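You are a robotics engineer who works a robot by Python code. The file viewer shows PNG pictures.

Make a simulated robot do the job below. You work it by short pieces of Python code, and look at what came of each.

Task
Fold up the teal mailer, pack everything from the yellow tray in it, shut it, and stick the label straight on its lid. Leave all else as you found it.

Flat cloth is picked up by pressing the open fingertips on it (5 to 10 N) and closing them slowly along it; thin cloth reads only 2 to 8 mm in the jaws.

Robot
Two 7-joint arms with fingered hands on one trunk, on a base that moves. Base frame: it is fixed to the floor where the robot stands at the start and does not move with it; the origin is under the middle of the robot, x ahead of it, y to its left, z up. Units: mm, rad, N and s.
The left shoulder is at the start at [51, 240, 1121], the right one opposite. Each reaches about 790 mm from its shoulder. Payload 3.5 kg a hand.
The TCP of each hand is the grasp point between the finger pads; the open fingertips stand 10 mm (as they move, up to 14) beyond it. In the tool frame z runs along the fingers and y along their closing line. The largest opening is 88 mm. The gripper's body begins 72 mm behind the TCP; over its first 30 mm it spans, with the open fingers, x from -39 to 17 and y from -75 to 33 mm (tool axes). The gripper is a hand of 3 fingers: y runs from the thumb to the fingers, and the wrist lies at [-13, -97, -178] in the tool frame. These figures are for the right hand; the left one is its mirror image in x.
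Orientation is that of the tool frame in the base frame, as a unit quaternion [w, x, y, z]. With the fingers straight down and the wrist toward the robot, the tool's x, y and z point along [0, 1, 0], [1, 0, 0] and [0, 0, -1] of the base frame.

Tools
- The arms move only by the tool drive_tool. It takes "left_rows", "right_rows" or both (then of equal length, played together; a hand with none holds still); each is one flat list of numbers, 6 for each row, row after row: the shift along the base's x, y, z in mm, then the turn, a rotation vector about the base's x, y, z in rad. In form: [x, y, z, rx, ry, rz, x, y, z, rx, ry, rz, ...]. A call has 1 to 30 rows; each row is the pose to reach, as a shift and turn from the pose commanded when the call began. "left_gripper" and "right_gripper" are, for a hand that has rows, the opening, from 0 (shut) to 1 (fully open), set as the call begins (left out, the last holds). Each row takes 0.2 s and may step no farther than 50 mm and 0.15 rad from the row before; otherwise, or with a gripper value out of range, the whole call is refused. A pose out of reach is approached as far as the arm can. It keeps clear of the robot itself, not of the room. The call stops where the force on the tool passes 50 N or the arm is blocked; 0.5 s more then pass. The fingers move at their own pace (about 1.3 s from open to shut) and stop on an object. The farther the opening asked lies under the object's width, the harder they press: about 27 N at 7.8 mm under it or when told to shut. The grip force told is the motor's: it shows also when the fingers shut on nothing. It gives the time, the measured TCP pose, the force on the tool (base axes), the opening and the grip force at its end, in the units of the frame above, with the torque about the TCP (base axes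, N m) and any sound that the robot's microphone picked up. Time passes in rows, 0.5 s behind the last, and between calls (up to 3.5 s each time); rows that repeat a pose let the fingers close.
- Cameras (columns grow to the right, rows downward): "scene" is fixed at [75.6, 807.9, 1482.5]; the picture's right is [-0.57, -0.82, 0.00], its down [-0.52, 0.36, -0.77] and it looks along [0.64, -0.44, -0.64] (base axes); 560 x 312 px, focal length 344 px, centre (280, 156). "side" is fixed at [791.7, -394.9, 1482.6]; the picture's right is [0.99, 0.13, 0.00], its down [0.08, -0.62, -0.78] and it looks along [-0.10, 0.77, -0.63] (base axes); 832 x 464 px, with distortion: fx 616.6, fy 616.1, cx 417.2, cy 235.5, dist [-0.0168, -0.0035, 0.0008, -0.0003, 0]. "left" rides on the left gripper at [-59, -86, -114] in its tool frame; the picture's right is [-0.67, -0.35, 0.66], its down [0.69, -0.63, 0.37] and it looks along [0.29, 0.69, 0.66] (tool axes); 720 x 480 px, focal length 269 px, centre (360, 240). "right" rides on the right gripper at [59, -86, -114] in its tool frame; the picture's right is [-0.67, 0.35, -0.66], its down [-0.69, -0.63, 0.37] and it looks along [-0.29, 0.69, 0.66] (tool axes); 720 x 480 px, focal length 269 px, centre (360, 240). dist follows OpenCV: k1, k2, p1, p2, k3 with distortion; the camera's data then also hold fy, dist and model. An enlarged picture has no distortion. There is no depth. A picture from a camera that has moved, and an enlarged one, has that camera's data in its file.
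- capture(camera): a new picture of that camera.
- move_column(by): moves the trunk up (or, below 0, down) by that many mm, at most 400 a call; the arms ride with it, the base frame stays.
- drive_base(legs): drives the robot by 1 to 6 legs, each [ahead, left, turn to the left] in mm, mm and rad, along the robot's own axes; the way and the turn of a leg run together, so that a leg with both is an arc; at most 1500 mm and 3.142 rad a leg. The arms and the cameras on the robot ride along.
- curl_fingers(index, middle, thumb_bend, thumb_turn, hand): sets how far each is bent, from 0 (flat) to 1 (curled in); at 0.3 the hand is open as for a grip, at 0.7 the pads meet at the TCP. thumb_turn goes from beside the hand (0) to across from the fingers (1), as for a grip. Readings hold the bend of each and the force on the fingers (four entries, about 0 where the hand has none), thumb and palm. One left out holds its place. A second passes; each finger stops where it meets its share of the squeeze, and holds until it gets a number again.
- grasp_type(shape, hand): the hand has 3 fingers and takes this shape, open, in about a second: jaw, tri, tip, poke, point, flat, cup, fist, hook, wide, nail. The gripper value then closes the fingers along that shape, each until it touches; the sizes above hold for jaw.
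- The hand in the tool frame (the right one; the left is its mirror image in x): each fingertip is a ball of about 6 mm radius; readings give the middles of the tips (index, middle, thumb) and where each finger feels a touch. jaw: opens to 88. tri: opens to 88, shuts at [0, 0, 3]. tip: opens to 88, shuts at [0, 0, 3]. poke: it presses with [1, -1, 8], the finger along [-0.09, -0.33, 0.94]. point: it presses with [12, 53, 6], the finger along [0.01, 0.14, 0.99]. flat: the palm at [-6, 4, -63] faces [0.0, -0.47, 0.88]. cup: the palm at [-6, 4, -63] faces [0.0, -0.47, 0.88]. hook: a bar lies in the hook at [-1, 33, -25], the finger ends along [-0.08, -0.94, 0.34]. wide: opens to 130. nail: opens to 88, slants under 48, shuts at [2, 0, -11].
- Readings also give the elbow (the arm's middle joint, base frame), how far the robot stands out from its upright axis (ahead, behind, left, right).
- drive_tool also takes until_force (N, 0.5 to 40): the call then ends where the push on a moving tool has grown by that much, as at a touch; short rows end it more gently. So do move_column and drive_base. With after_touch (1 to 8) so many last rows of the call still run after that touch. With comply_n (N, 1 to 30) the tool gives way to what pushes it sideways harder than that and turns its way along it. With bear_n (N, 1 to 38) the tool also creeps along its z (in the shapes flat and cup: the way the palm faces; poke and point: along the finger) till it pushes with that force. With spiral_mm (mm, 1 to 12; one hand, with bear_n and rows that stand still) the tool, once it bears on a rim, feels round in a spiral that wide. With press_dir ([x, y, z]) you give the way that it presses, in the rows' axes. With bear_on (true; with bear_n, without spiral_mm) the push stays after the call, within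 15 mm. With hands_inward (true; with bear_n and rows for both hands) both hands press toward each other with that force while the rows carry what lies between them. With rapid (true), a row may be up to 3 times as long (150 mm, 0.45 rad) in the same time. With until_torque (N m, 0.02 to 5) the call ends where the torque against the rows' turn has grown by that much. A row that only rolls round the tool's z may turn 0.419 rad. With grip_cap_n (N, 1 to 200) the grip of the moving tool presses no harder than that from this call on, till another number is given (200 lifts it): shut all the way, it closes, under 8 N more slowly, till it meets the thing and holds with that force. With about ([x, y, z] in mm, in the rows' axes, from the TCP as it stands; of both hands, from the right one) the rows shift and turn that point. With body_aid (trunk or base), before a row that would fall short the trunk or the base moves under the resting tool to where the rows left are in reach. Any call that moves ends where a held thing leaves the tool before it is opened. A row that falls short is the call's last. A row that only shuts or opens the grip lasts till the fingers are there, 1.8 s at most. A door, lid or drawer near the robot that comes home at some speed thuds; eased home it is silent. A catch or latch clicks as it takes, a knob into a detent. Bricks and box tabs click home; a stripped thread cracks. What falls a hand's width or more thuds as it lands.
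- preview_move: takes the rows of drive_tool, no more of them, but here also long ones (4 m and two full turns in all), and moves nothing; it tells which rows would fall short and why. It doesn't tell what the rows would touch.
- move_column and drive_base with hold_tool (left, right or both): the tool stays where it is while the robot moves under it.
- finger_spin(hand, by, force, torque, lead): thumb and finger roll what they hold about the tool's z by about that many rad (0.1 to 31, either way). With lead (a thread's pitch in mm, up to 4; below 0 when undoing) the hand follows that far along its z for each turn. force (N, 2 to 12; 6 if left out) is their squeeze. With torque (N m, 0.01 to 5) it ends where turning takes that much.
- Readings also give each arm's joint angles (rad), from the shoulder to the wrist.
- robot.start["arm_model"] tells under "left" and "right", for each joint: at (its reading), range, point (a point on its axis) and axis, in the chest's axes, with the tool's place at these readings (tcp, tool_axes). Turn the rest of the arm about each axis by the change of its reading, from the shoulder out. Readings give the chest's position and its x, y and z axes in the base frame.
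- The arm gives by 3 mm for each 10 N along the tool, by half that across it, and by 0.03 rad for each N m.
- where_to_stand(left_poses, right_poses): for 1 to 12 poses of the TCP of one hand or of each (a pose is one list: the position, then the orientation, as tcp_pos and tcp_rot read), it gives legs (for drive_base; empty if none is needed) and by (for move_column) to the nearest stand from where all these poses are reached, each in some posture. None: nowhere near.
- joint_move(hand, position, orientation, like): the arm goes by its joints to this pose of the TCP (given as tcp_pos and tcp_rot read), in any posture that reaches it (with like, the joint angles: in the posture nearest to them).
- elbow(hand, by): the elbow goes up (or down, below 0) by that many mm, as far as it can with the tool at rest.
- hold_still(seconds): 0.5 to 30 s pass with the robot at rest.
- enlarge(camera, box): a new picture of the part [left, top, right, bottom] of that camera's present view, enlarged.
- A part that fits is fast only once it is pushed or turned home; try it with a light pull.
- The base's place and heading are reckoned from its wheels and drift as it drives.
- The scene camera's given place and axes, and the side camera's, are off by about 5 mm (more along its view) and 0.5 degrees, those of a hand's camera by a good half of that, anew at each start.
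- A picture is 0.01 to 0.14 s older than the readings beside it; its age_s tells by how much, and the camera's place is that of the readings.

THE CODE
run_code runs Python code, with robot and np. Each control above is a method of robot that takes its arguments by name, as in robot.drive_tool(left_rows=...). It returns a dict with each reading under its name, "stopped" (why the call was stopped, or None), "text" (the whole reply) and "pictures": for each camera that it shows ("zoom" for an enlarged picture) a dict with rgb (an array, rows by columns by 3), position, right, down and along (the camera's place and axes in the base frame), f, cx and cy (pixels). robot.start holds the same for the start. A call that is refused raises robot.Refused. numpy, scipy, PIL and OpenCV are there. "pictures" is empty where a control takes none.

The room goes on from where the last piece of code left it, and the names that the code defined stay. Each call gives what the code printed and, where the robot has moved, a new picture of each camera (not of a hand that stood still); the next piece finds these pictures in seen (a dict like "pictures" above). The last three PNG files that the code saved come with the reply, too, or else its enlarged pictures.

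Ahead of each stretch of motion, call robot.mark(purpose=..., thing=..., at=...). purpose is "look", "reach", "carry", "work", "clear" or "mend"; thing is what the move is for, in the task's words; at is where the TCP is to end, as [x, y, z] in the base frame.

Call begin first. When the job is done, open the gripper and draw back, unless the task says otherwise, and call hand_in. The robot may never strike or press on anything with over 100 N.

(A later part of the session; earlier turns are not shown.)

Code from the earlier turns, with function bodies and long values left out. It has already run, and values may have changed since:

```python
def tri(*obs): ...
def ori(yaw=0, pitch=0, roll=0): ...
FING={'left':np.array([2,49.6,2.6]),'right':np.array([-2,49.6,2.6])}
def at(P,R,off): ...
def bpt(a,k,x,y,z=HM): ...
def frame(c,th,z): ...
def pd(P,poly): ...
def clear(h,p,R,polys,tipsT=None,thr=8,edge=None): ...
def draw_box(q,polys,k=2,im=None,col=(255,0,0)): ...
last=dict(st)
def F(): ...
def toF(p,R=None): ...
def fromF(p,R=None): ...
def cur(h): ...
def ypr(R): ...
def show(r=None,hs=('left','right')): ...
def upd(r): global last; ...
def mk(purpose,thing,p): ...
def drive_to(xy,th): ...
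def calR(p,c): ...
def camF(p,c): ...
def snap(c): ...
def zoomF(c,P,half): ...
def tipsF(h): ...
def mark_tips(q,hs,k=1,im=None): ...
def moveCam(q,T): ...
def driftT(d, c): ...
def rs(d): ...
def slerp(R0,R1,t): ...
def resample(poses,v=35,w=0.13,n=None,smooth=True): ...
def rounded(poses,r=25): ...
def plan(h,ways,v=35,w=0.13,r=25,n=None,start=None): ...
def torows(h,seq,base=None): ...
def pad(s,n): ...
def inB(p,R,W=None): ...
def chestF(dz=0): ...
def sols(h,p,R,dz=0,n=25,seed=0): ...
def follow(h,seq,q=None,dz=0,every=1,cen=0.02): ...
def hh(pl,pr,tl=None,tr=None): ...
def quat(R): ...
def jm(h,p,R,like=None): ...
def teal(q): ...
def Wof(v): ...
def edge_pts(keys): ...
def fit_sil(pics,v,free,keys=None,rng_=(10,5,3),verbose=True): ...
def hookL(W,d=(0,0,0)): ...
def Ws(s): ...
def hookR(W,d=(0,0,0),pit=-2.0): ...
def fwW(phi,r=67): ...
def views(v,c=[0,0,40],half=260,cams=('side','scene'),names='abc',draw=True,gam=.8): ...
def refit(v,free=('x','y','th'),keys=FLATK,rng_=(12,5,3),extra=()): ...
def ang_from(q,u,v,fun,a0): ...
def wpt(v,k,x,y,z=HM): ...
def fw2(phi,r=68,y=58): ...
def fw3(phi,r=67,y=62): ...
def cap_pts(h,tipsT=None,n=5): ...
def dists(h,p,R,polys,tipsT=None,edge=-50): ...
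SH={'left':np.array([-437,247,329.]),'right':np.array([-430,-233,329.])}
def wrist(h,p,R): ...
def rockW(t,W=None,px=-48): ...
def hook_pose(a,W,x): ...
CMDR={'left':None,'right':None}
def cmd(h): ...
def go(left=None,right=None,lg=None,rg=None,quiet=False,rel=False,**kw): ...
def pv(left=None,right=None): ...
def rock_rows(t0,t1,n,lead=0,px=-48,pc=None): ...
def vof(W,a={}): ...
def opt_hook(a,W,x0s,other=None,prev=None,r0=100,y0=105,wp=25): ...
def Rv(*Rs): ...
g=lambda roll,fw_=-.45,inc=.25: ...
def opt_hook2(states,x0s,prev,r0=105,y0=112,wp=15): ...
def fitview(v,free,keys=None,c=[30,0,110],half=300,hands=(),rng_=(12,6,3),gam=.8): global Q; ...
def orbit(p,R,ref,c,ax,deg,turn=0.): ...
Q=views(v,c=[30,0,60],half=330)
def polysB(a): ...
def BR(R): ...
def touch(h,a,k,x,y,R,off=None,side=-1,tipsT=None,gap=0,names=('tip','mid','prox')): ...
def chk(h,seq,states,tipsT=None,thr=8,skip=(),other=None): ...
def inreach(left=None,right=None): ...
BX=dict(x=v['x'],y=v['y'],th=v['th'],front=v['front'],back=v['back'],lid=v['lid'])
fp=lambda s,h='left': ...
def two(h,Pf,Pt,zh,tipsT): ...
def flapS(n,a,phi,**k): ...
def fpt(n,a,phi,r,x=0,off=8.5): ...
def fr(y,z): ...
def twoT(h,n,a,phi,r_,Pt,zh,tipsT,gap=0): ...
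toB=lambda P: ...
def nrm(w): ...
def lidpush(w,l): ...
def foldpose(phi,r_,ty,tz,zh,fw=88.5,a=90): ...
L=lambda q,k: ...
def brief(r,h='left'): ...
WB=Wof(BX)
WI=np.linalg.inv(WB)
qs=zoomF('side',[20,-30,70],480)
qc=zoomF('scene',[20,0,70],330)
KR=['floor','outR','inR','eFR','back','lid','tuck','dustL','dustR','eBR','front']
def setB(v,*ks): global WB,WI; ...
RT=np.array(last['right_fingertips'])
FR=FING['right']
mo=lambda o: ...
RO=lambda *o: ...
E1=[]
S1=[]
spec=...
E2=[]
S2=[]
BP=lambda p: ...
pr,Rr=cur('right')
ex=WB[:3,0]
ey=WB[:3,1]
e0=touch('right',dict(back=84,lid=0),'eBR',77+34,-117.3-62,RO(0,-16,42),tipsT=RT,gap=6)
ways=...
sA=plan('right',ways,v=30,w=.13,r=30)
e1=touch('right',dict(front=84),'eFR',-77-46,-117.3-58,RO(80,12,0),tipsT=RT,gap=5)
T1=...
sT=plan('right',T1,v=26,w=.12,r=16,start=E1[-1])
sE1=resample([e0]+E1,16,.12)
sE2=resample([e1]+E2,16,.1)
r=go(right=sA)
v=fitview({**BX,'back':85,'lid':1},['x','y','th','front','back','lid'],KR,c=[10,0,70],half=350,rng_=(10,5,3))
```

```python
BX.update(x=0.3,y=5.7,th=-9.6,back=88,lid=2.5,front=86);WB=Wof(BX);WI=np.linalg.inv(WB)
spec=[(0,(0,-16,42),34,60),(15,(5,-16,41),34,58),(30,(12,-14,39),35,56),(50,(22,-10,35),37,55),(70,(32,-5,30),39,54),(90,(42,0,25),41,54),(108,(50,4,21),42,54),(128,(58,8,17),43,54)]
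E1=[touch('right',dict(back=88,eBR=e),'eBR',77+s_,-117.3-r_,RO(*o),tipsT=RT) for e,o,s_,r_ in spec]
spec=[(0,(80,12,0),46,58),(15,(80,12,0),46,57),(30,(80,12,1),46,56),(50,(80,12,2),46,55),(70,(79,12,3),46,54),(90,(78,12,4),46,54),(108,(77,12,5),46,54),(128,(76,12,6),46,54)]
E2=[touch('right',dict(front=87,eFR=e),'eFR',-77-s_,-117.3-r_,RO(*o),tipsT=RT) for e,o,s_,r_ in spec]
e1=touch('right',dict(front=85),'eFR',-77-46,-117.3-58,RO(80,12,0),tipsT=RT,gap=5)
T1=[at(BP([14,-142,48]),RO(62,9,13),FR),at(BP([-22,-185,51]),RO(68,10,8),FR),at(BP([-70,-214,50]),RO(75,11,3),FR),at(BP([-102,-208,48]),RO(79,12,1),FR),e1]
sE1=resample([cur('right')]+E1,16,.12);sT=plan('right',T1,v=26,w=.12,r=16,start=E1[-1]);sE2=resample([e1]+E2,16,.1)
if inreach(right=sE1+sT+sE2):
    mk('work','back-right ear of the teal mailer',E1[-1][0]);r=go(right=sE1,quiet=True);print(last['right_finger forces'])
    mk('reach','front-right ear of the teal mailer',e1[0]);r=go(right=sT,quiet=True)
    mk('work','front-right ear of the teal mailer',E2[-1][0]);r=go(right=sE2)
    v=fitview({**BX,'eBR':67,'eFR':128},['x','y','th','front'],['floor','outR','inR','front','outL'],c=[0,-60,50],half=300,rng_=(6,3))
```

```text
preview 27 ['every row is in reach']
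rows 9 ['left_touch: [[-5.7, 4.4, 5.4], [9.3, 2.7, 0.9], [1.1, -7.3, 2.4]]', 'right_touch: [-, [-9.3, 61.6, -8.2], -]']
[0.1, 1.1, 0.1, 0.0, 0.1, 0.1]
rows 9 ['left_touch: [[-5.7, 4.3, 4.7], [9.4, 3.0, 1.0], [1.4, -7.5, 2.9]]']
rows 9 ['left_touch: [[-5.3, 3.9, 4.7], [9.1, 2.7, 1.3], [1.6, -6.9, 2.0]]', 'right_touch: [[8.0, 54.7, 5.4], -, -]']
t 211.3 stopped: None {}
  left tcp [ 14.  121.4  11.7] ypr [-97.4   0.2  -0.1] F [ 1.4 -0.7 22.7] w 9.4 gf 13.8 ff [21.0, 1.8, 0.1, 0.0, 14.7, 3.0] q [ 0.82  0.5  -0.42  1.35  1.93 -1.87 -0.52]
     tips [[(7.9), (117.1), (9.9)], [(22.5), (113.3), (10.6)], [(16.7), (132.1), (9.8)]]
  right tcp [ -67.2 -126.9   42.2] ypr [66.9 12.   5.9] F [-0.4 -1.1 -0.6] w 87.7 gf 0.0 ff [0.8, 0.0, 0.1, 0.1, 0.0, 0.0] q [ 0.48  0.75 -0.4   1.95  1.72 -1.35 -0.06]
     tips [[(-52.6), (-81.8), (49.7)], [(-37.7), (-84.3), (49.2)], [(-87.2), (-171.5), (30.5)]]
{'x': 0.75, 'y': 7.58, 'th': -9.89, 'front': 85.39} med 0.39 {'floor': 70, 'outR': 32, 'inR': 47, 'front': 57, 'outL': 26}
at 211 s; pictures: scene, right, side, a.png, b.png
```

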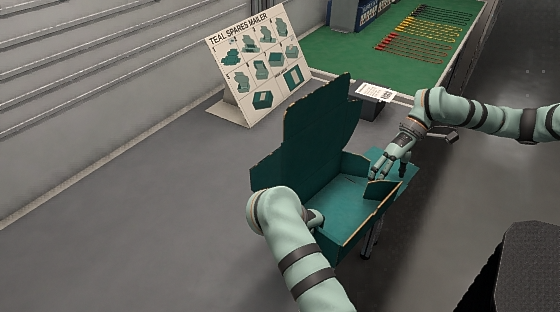

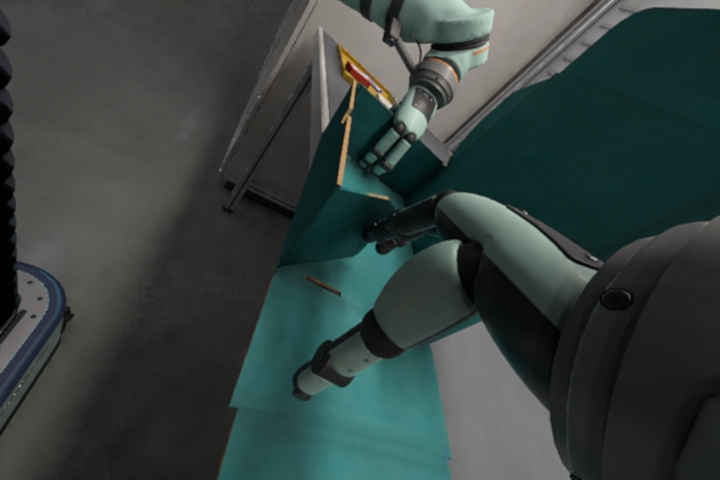

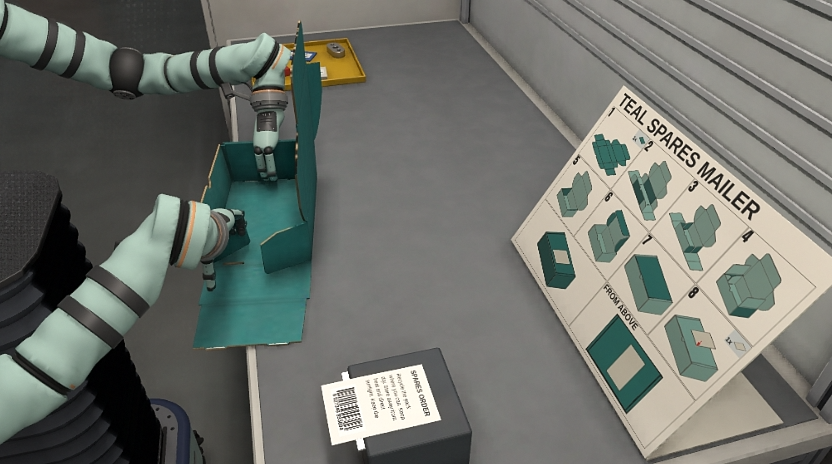

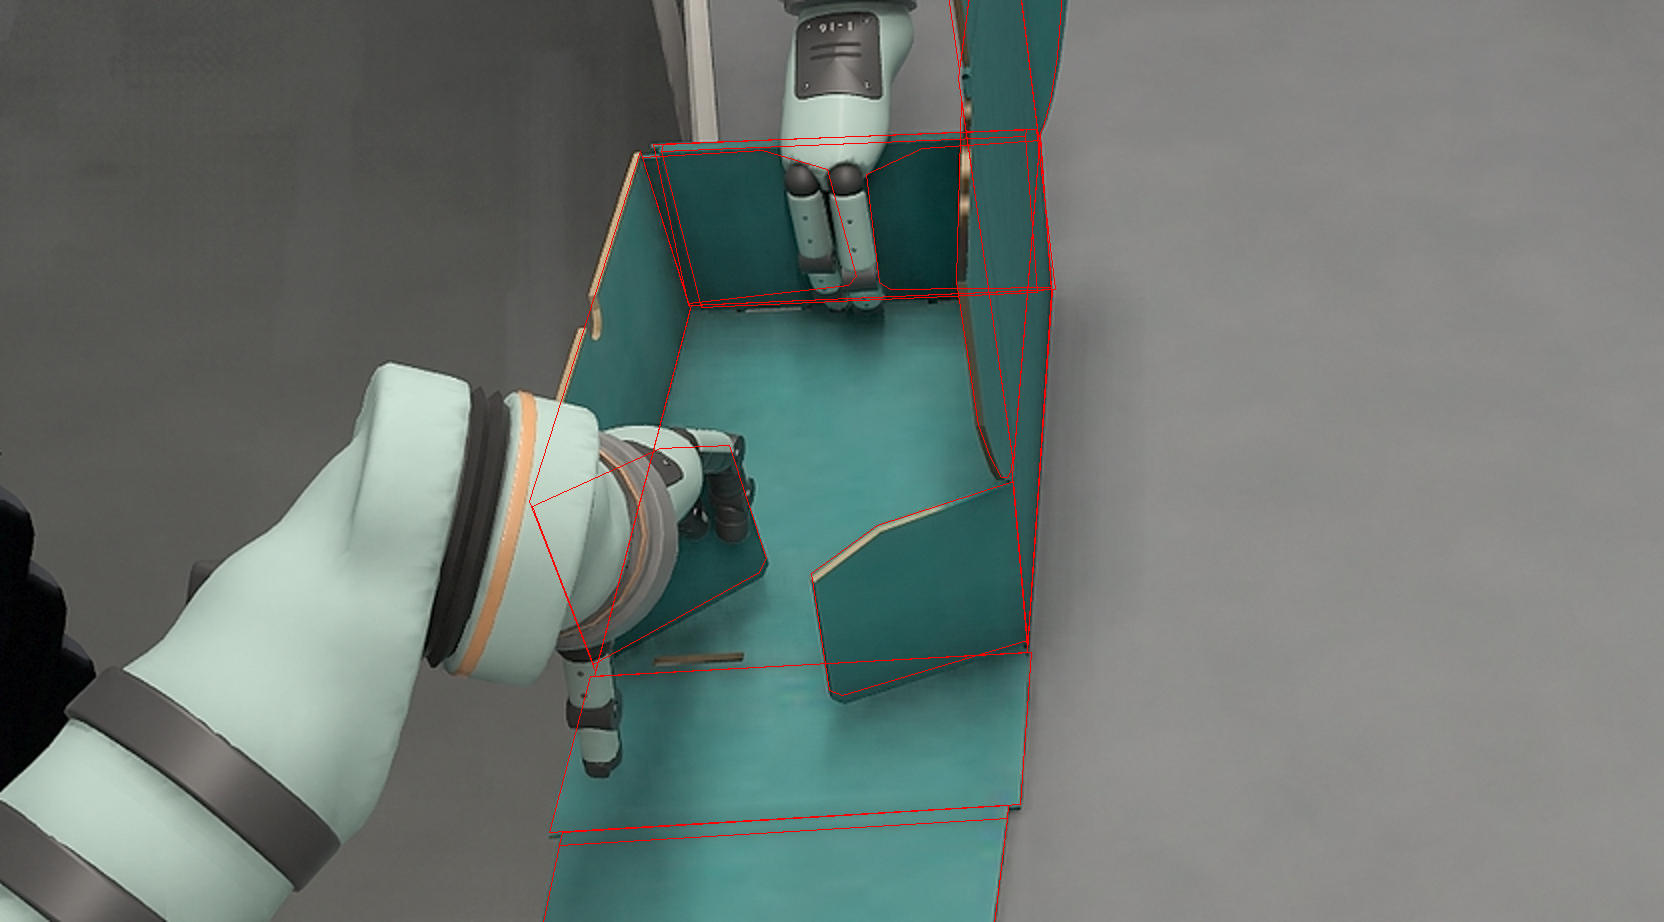

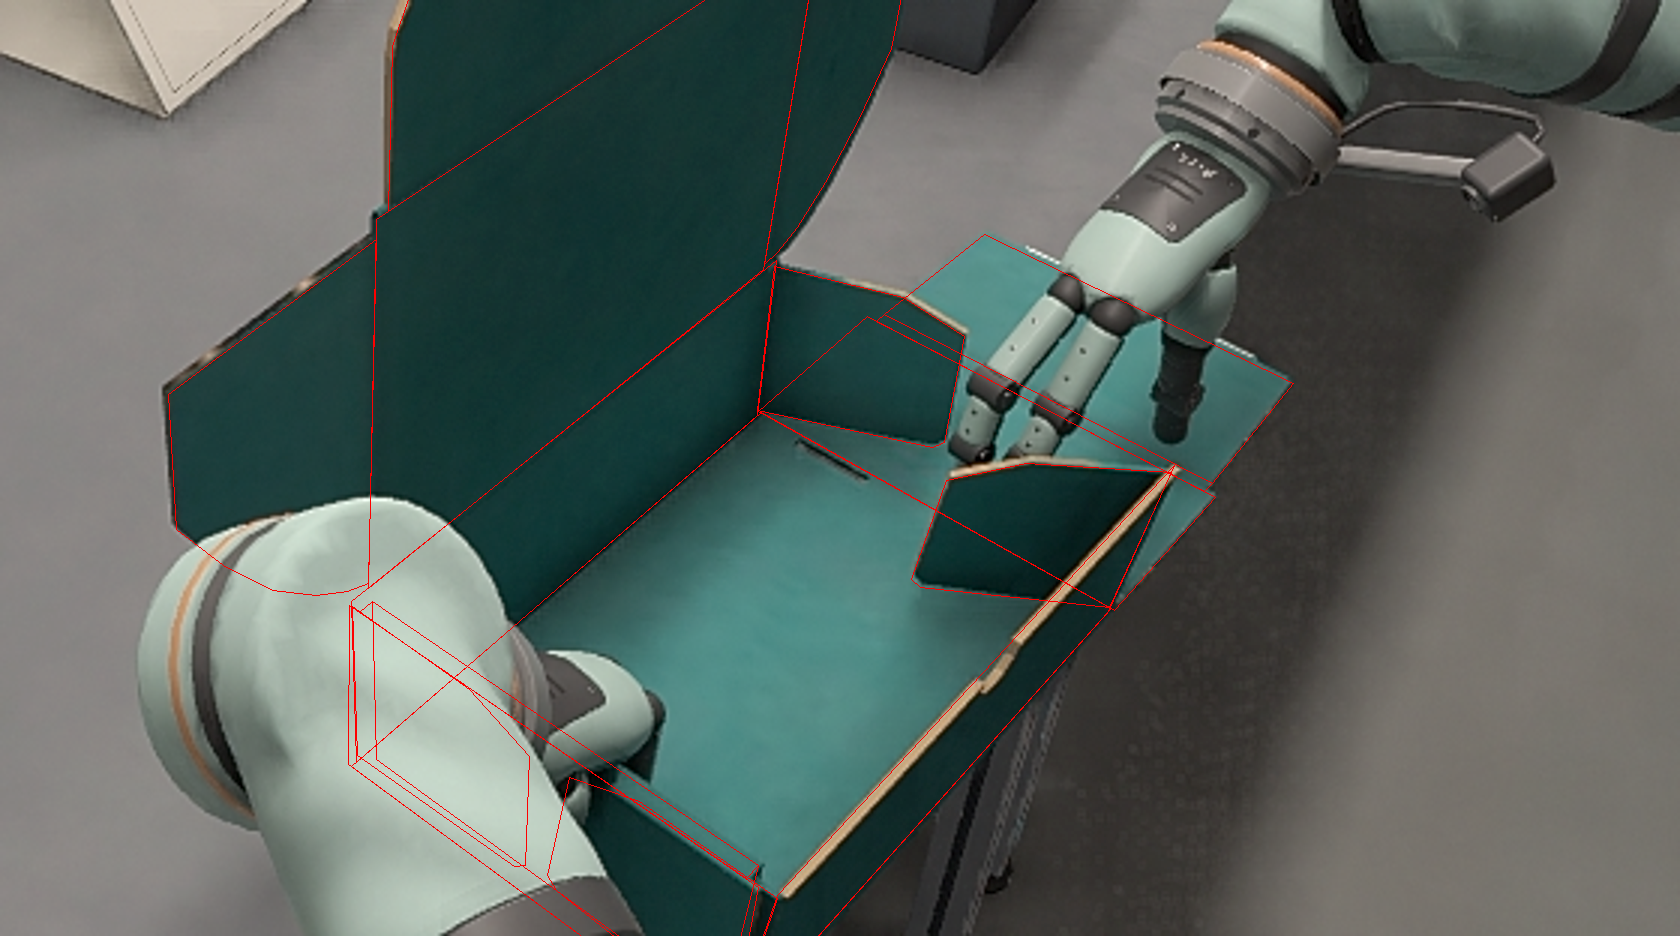

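```python
BX.update(x=0.6,y=6.6,th=-9.8,front=85.5,eBR=66,eFR=66);WB=Wof(BX);WI=np.linalg.inv(WB)
RT=np.array([[5,49.3,2.2],[-9,49.8,2.9],[0,-50.3,1.4]])
def rflap(a,phi,r_,x,o,gap=0):
    e=max(66,90-max(0,(88-a))*.7);st=flapS('R',a,phi,eFR=e,eBR=e)
    return touch('right',st,'inR',x,-120.3-r_,RO(*o),tipsT=RT,gap=gap),st
F0,_=rflap(0,0,140,-42,(80,70,0),gap=6)
FS=[rflap(*a) for a in((0,0,140,-42,(80,70,0)),(10,8,140,-41,(80,69,0)),(25,12,139,-38,(81,67,0)),(42,13,138,-34,(82,64,0)),(60,15,137,-30,(84,60,0)),(76,17,136,-26,(86,55,0)),(89,22,136,-22,(88,48,0)),(90.5,45,137,-20,(90,39,0)),(91,70,138,-19,(90,29,0)),(91,93,139,-18,(90,19,0)),(91,115,140,-18,(90,10,0)))]
chk('right',[f for f,s in FS],[s for f,s in FS],RT,10);print([toB(f[0]+f[1]@FR) for f,s in FS])
Rc=cur('right')[1]
A1=[at(BP([-24,-165,52]),slerp(Rc,F0[1],.12),FR),at(BP([-36,-255,42]),slerp(Rc,F0[1],.5),FR),at(BP([-42,-304,14]),slerp(Rc,F0[1],.82),FR),at(BP([-42,-298,-26]),slerp(Rc,F0[1],.97),FR),F0]
sA=plan('right',A1,v=30,w=.13,r=16);chk('right',sA,[{}]*len(sA),RT,10)
sF=resample([F0]+[f for f,s in FS],20,.11);print(len(sA),len(sF),[round(np.linalg.norm(wrist('right',*s)-SH['right'])) for s in sA+sF])
inreach(right=sA+[f for f,s in FS][:1]+resample([f for f,s in FS],30,.14));q=follow('right',sA+sF,every=4)
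```

```text
0 [ -94. -260.  -66.] [70.2 70.   0. ] {'inR:mid1': -0.2, 'inR:tip1': 3.8, 'inR:prox1': 6.3, 'inR:mid0': 9.6} 
1 [ -93. -262.  -26.] [70.2 69.   0. ] {'inR:mid1': -0.0, 'inR:tip1': 1.0, 'inR:tip0': 7.3, 'inR:mid0': 7.4} 
2 [ -88. -250.   17.] [71.2 67.   0. ] {'inR:mid1': -0.0, 'inR:tip1': 1.0, 'inR:tip0': 2.4, 'inR:mid0': 6.7} 
3 [ -80. -227.   54.] [72.2 64.   0. ] {'inR:tip0': -0.2, 'inR:tip1': 0.6, 'inR:mid1': 1.7, 'inR:mid0': 7.5} 
4 [ -69. -194.   82.] [74.2 60.   0. ] {'inR:tip0': -0.1, 'inR:tip1': 0.5, 'inR:mid1': 5.9} 
5 [ -59. -161.   96.] [76.2 55.   0. ] {'inR:tip0': -0.1, 'inR:tip1': 0.0, 'inR:mid1': 8.5} 
6 [ -49. -132.  102.] [78.2 48.   0. ] {'inR:tip1': -0.2, 'inR:tip0': 0.2} 
7 [ -43. -114.   99.] [80.2 39.   0. ] {'inR:tip1': -0.2, 'inR:tip0': 0.6} 
8 [ -39. -101.   88.] [80.2 29.  -0. ] {'inR:tip1': -0.1, 'inR:tip0': 0.5} 
9 [-38. -96.  75.] [80.2 19.   0. ] {'inR:tip1': -0.0, 'inR:tip0': 0.4} 
10 [-38. -99.  61.] [80.2 10.   0. ] {'inR:tip1': -0.2, 'inR:tip0': 0.0, 'inR:mid0': 9.9} 
[array([ -42. , -260.3,  -20.6]), array([ -41. , -260.9,   19.3]), array([ -38. , -246.4,   62.1]), array([ -34. , -219.8,   97.7]), array([ -30. , -183.1,  123.6]), array([ -26. , -144.9,  135.3]), array([ -22. , -109.5,  136.6]), array([-20. , -85.8, 128. ]), array([-19. , -68.1, 110.1]), array([-18. , -60.3,  88.8]), array([-18. , -61.3,  66.6])]
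0 [ -69. -155.   41.] [67.2 14.9  5.7] {'eFR:mid0': -6.4, 'eFR:prox0': -1.3, 'eFR:tip0': 0.9, 'eFR:mid1': 8.8, 'eFR:tip1': 9.1} 
1 [ -72. -183.   39.] [67.5 17.9  5.5] {'eFR:mid1': -1.9, 'eFR:tip1': -0.9, 'eFR:tip0': 3.9, 'eFR:mid0': 8.7} 
2 [ -77. -210.   33.] [68.  23.2  5.1] {'inR:ttip': 2.4} 
3 [ -84. -235.   25.] [68.6 30.2  4.5] {'inR:ttip': 3.4} 
4 [ -91. -260.   16.] [69.1 37.1  3.8] {} 
5 [ -97. -279.    5.] [69.5 44.1  3.1] {} 
6 [-100. -293.   -9.] [69.8 51.   2.3] {} 
7 [-103. -306.  -25.] [70.  58.   1.5] {} 
8 [-102. -304.  -51.] [70.2 64.2  0.7] {} 
9 [ -99. -288.  -71.] [70.2 68.7  0.2] {} 
10 [ -94. -260.  -73.] [70.2 70.   0. ] {'inR:mid1': 5.8, 'inR:prox1': 9.1} 
11 19 [366, 372, 383, 400, 423, 450, 480, 511, 544, 564, 560, 545, 529, 514, 499, 484, 469, 455, 443, 432, 424, 416, 411, 407, 404, 401, 398, 397, 397, 399]
preview 25 ['every row is in reach']
   0 [ 0.41  0.8  -0.35  1.93  1.8  -1.3  -0.2 ] m 0.58 err 0 elb [-339. -439.  126.]
   4 [ 0.11  0.55  0.19  1.68  2.28 -1.65 -0.74] m 0.58 err 0 elb [-423. -398.   68.]
   8 [ 0.26  0.35  0.49  0.95  2.79 -2.32 -0.97] m 0.07 err 0 elb [-378. -351.   53.]
   12 [ 0.25  0.25  0.48  1.06  2.77 -2.24 -0.98] m 0.09 err 0 elb [-383. -322.   41.]
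   16 [ 0.19  0.26  0.4   1.44  2.63 -1.97 -0.86] m 0.23 err 0 elb [-400. -323.   38.]
   20 [ 0.24  0.29  0.25  1.67  2.42 -1.74 -0.75] m 0.45 err 0 elb [-382. -328.   43.]
   24 [ 0.41  0.43 -0.03  1.75  2.13 -1.56 -0.57] m 0.73 err 0 elb [-330. -353.   71.]
   28 [ 0.63  0.65 -0.4   1.79  1.87 -1.46 -0.3 ] m 0.72 err 0 elb [-278. -392.  127.]
   29 [ 0.69  0.7  -0.5   1.79  1.84 -1.45 -0.23] m 0.72 err 0 elb [-265. -398.  145.]
at 211 s; pictures: scene, side
```

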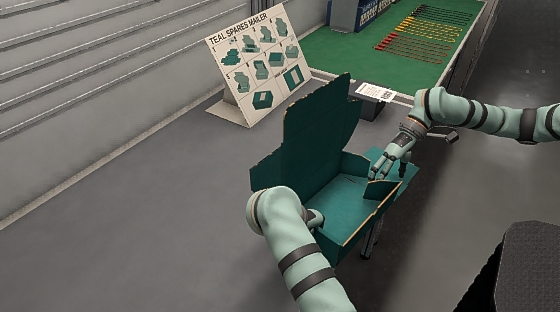

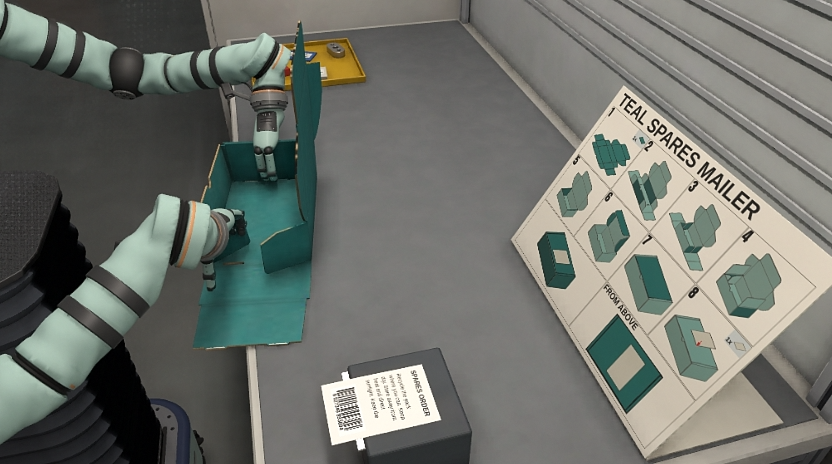

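```python
A1=[at(BP([-24,-165,54]),slerp(Rc,F0[1],.06),FR),at(BP([-36,-255,50]),slerp(Rc,F0[1],.38),FR),at(BP([-42,-306,16]),slerp(Rc,F0[1],.78),FR),at(BP([-42,-299,-26]),slerp(Rc,F0[1],.97),FR),F0]
sA=plan('right',A1,v=30,w=.13,r=16);chk('right',sA[2:],[{}]*len(sA),RT,8)
sF=resample([F0]+[f for f,s in FS[:8]],20,.11)
if inreach(right=sA+sF):
    mk('reach','right side flap of the teal mailer',F0[0]);r=go(right=sA,quiet=True)
    mk('work','right side flap of the teal mailer',sF[-1][0]);r=go(right=sF)
    v=fitview({**BX,**FS[7][1]},['x','y','th','front','outR','inR'],['floor','outR','inR','front','outL','back','lid','dustL','dustR','tuck'],c=[0,-60,70],half=260,rng_=(6,3))
```

```text
0 [ -77. -209.   40.] [67.6 18.6  5.5] {} 
1 [ -84. -235.   34.] [68.1 24.5  5. ] {} 
2 [ -92. -260.   28.] [68.6 30.4  4.5] {} 
3 [ -98. -281.   18.] [69.1 37.1  3.8] {} 
4 [-101. -292.    4.] [69.5 43.9  3.1] {} 
5 [-103. -303.  -10.] [69.8 50.8  2.3] {} 
6 [-105. -311.  -28.] [70.  57.6  1.5] {} 
7 [-103. -305.  -53.] [70.2 64.   0.7] {} 
8 [ -99. -287.  -71.] [70.2 68.7  0.2] {} 
9 [ -94. -260.  -73.] [70.2 70.   0. ] {'inR:mid1': 5.8} 
preview 26 ['every row is in reach']
rows 12 ['left_touch: [[-5.9, 4.1, 4.2], [9.3, 3.5, 1.1], [0.9, -6.8, 2.1]]']
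rows 14 ['left_touch: [[-6.8, 2.5, 3.7], [9.5, 2.3, 1.3], [0.8, -7.4, 3.0]]', 'right_touch: [-, -, [-0.5, -48.2, 6.7]]']
t 217.5 stopped: None {}
  left tcp [ 13.4 120.5  11.7] ypr [-97.5  -0.   -0.2] F [ 0.   0.  20.4] w 9.3 gf 13.6 ff [25.8, 1.3, 0.0, 0.0, 14.5, 2.8] q [ 0.82  0.5  -0.42  1.35  1.92 -1.87 -0.52]
     tips [[(7.3), (117.4), (10.9)], [(21.8), (112.3), (10.5)], [(16.1), (131.1), (9.9)]]
  right tcp [ -42.6 -116.2   98.2] ypr [80.3 38.9 -0.2] F [-0.4 -1.3  0.1] w 90.0 gf 0.0 ff [0.1, 0.1, 0.1, 0.1, 1.6, 0.1] q [ 0.43  0.3   0.09  1.76  2.09 -1.78 -0.46]
     tips [[(-40.7), (-76.5), (128.0)], [(-26.3), (-77.1), (128.0)], [(-47.6), (-152.9), (66.6)]]
{'x': 1.52, 'y': 9.94, 'th': -9.81, 'front': 84.71, 'outR': 84.38, 'inR': 30.89} med 0.95 {'floor': 61, 'outR': 18, 'inR': 23, 'front': 49, 'outL': 27, 'back': 53, 'lid': 9, 'dustL': 11, 'dustR': 8}
at 218 s; pictures: scene, right, side, a.png, b.png
```

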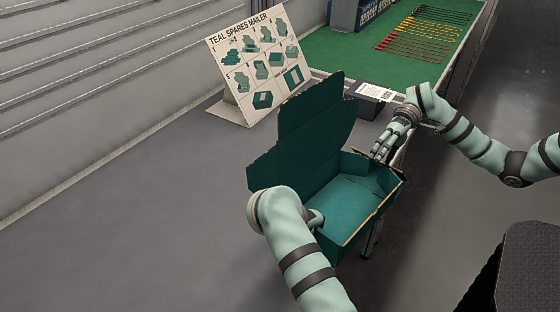

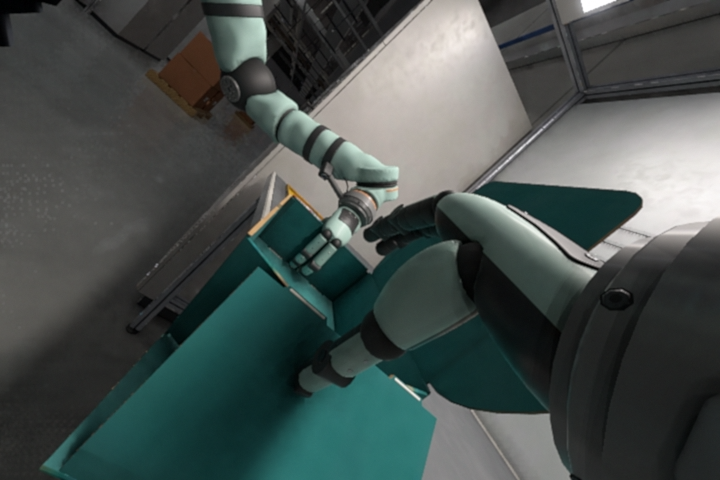

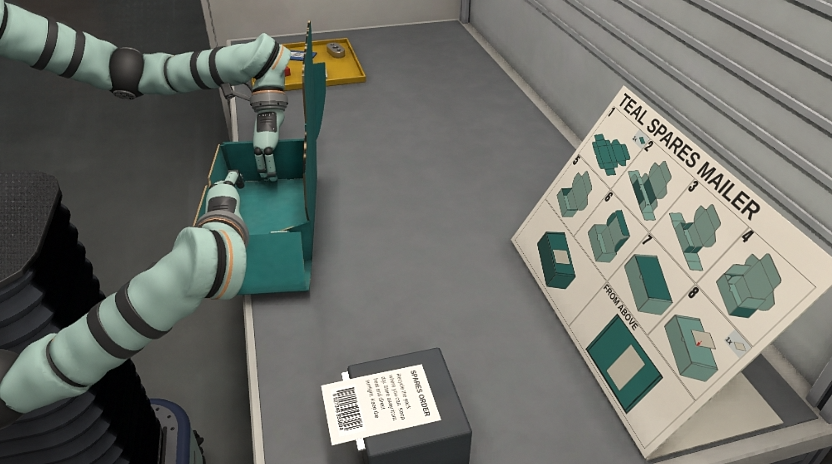

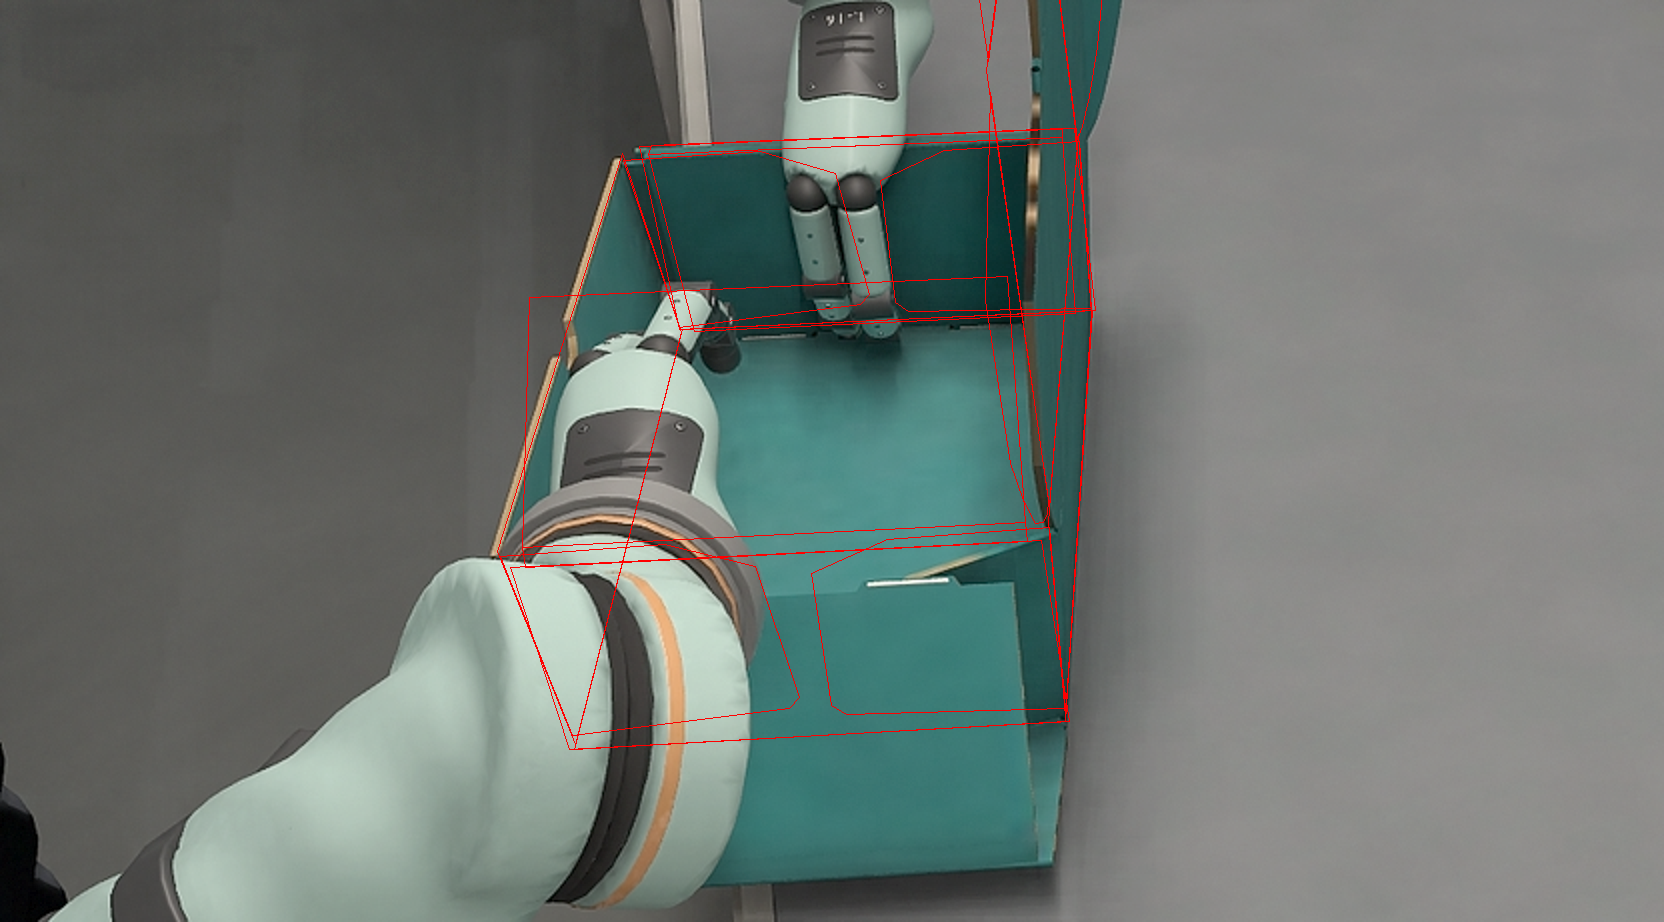

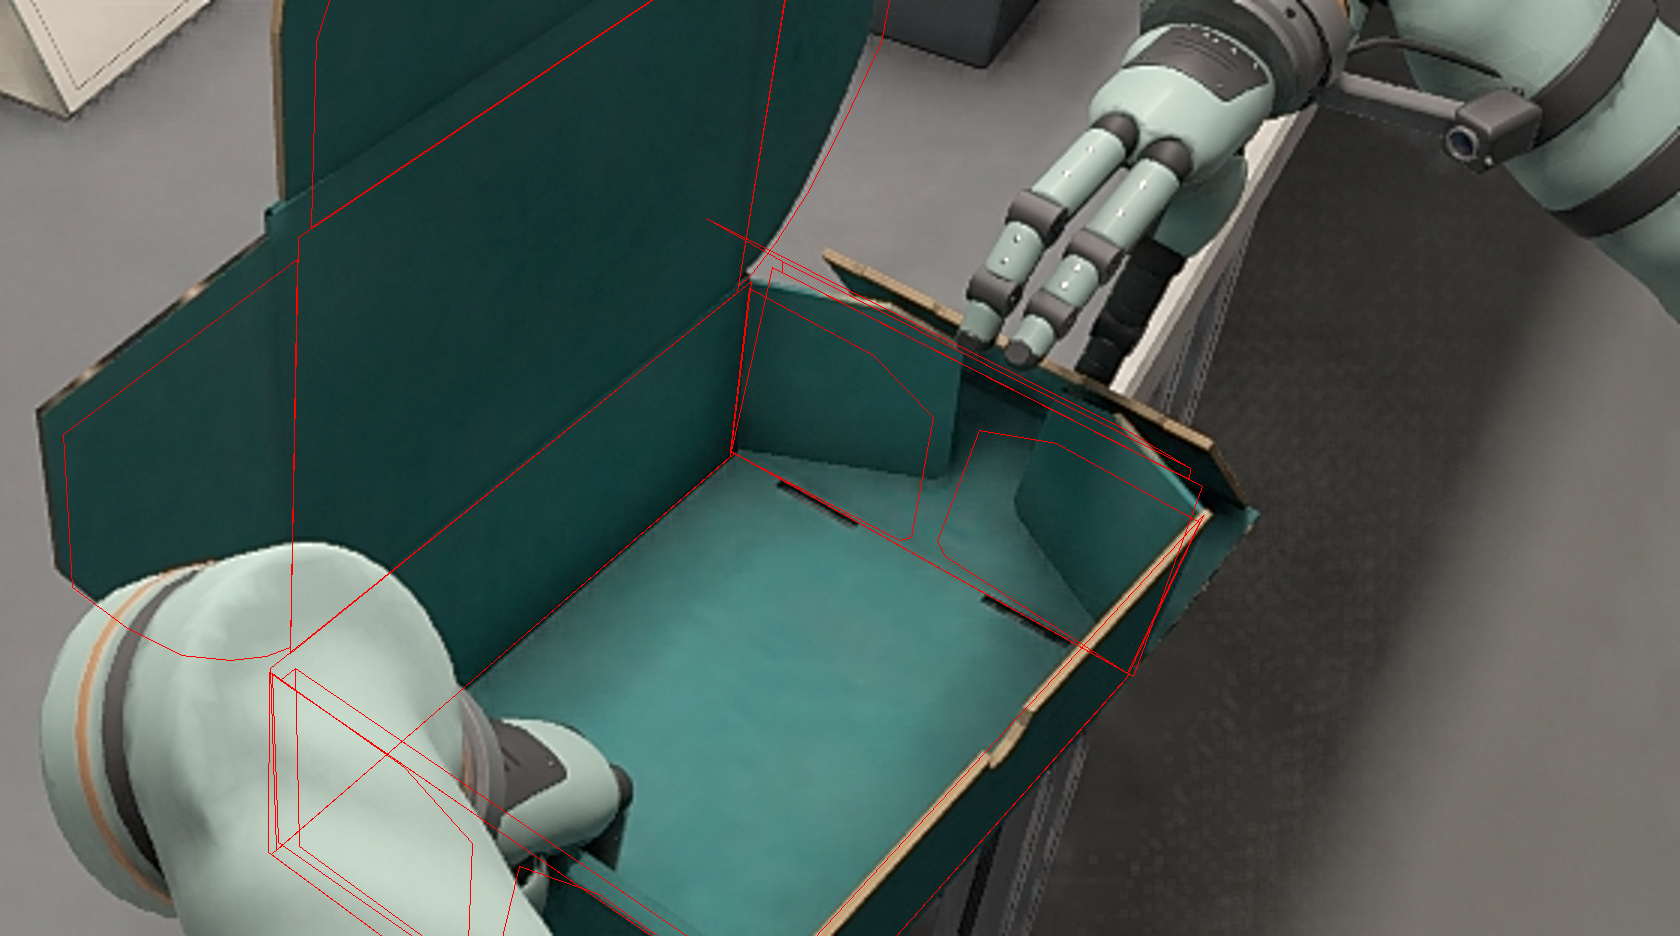

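```python
qs,qc=Q;qr=snap('right')
X,e=tri((qs,1014/2,583/2),(qc,824/3,252/3));print('tip back',toB(X),e)
X,e=tri((qc,1211/3,440/3),(qr,259,268));print('tip front',toB(X),e)
X,e=tri((qc,1257/3,512/3),(qr,42,466));print('bridge front',toB(X),e)
print([toB(t) for t in tipsF('right')])
for a,phi in((15,105),(20,100),(25,95),(20,110)):
    st=flapS('R',a,phi);print(a,phi,bpt(st,'inR',71.3,-282,1.4).round(1),bpt(st,'outR',-78.3,-199.5,0).round(1))
v=fitview({**BX,**flapS('R',20,105),'back':85,'lid':1,'eFR':66,'eBR':66},['back','lid','outR','inR','front'],['floor','outR','inR','front','outL','back','lid','dustL','dustR','tuck'],c=[0,-90,70],half=260,hands=('right',),rng_=(12,6,3))
```

```text
tip back [  71.1 -144.1   79.7] [0.3, 0.3]
tip front [ -70.1 -144.5   81.5] [0.4, 0.4]
bridge front [ -76.9 -197.2   17. ] [0.1, 0.1]
[array([-26.6, -88.9, 128. ]), array([-12.3, -87. , 128. ]), array([ -20.3, -165.3,   66.6])]
15 105 [  71.3 -161.    93.7] [ -78.3 -197.2   20.5]
20 100 [  71.3 -158.7  100.4] [ -78.3 -195.2   27.2]
25 95 [  71.3 -155.8  106.9] [ -78.3 -192.7   33.6]
20 110 [  71.3 -147.3   92.9] [ -78.3 -195.2   27.2]
{'back': 85.23, 'lid': 1.37, 'outR': 13.7, 'inR': 189.96, 'front': 85.64} med 0.99 {'floor': 71, 'outR': 42, 'front': 92, 'outL': 57, 'back': 52, 'lid': 46, 'dustL': 30, 'dustR': 29, 'tuck': 51, 'inR': 19}
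at 218 s; pictures: a.png, b.png, c.png
```

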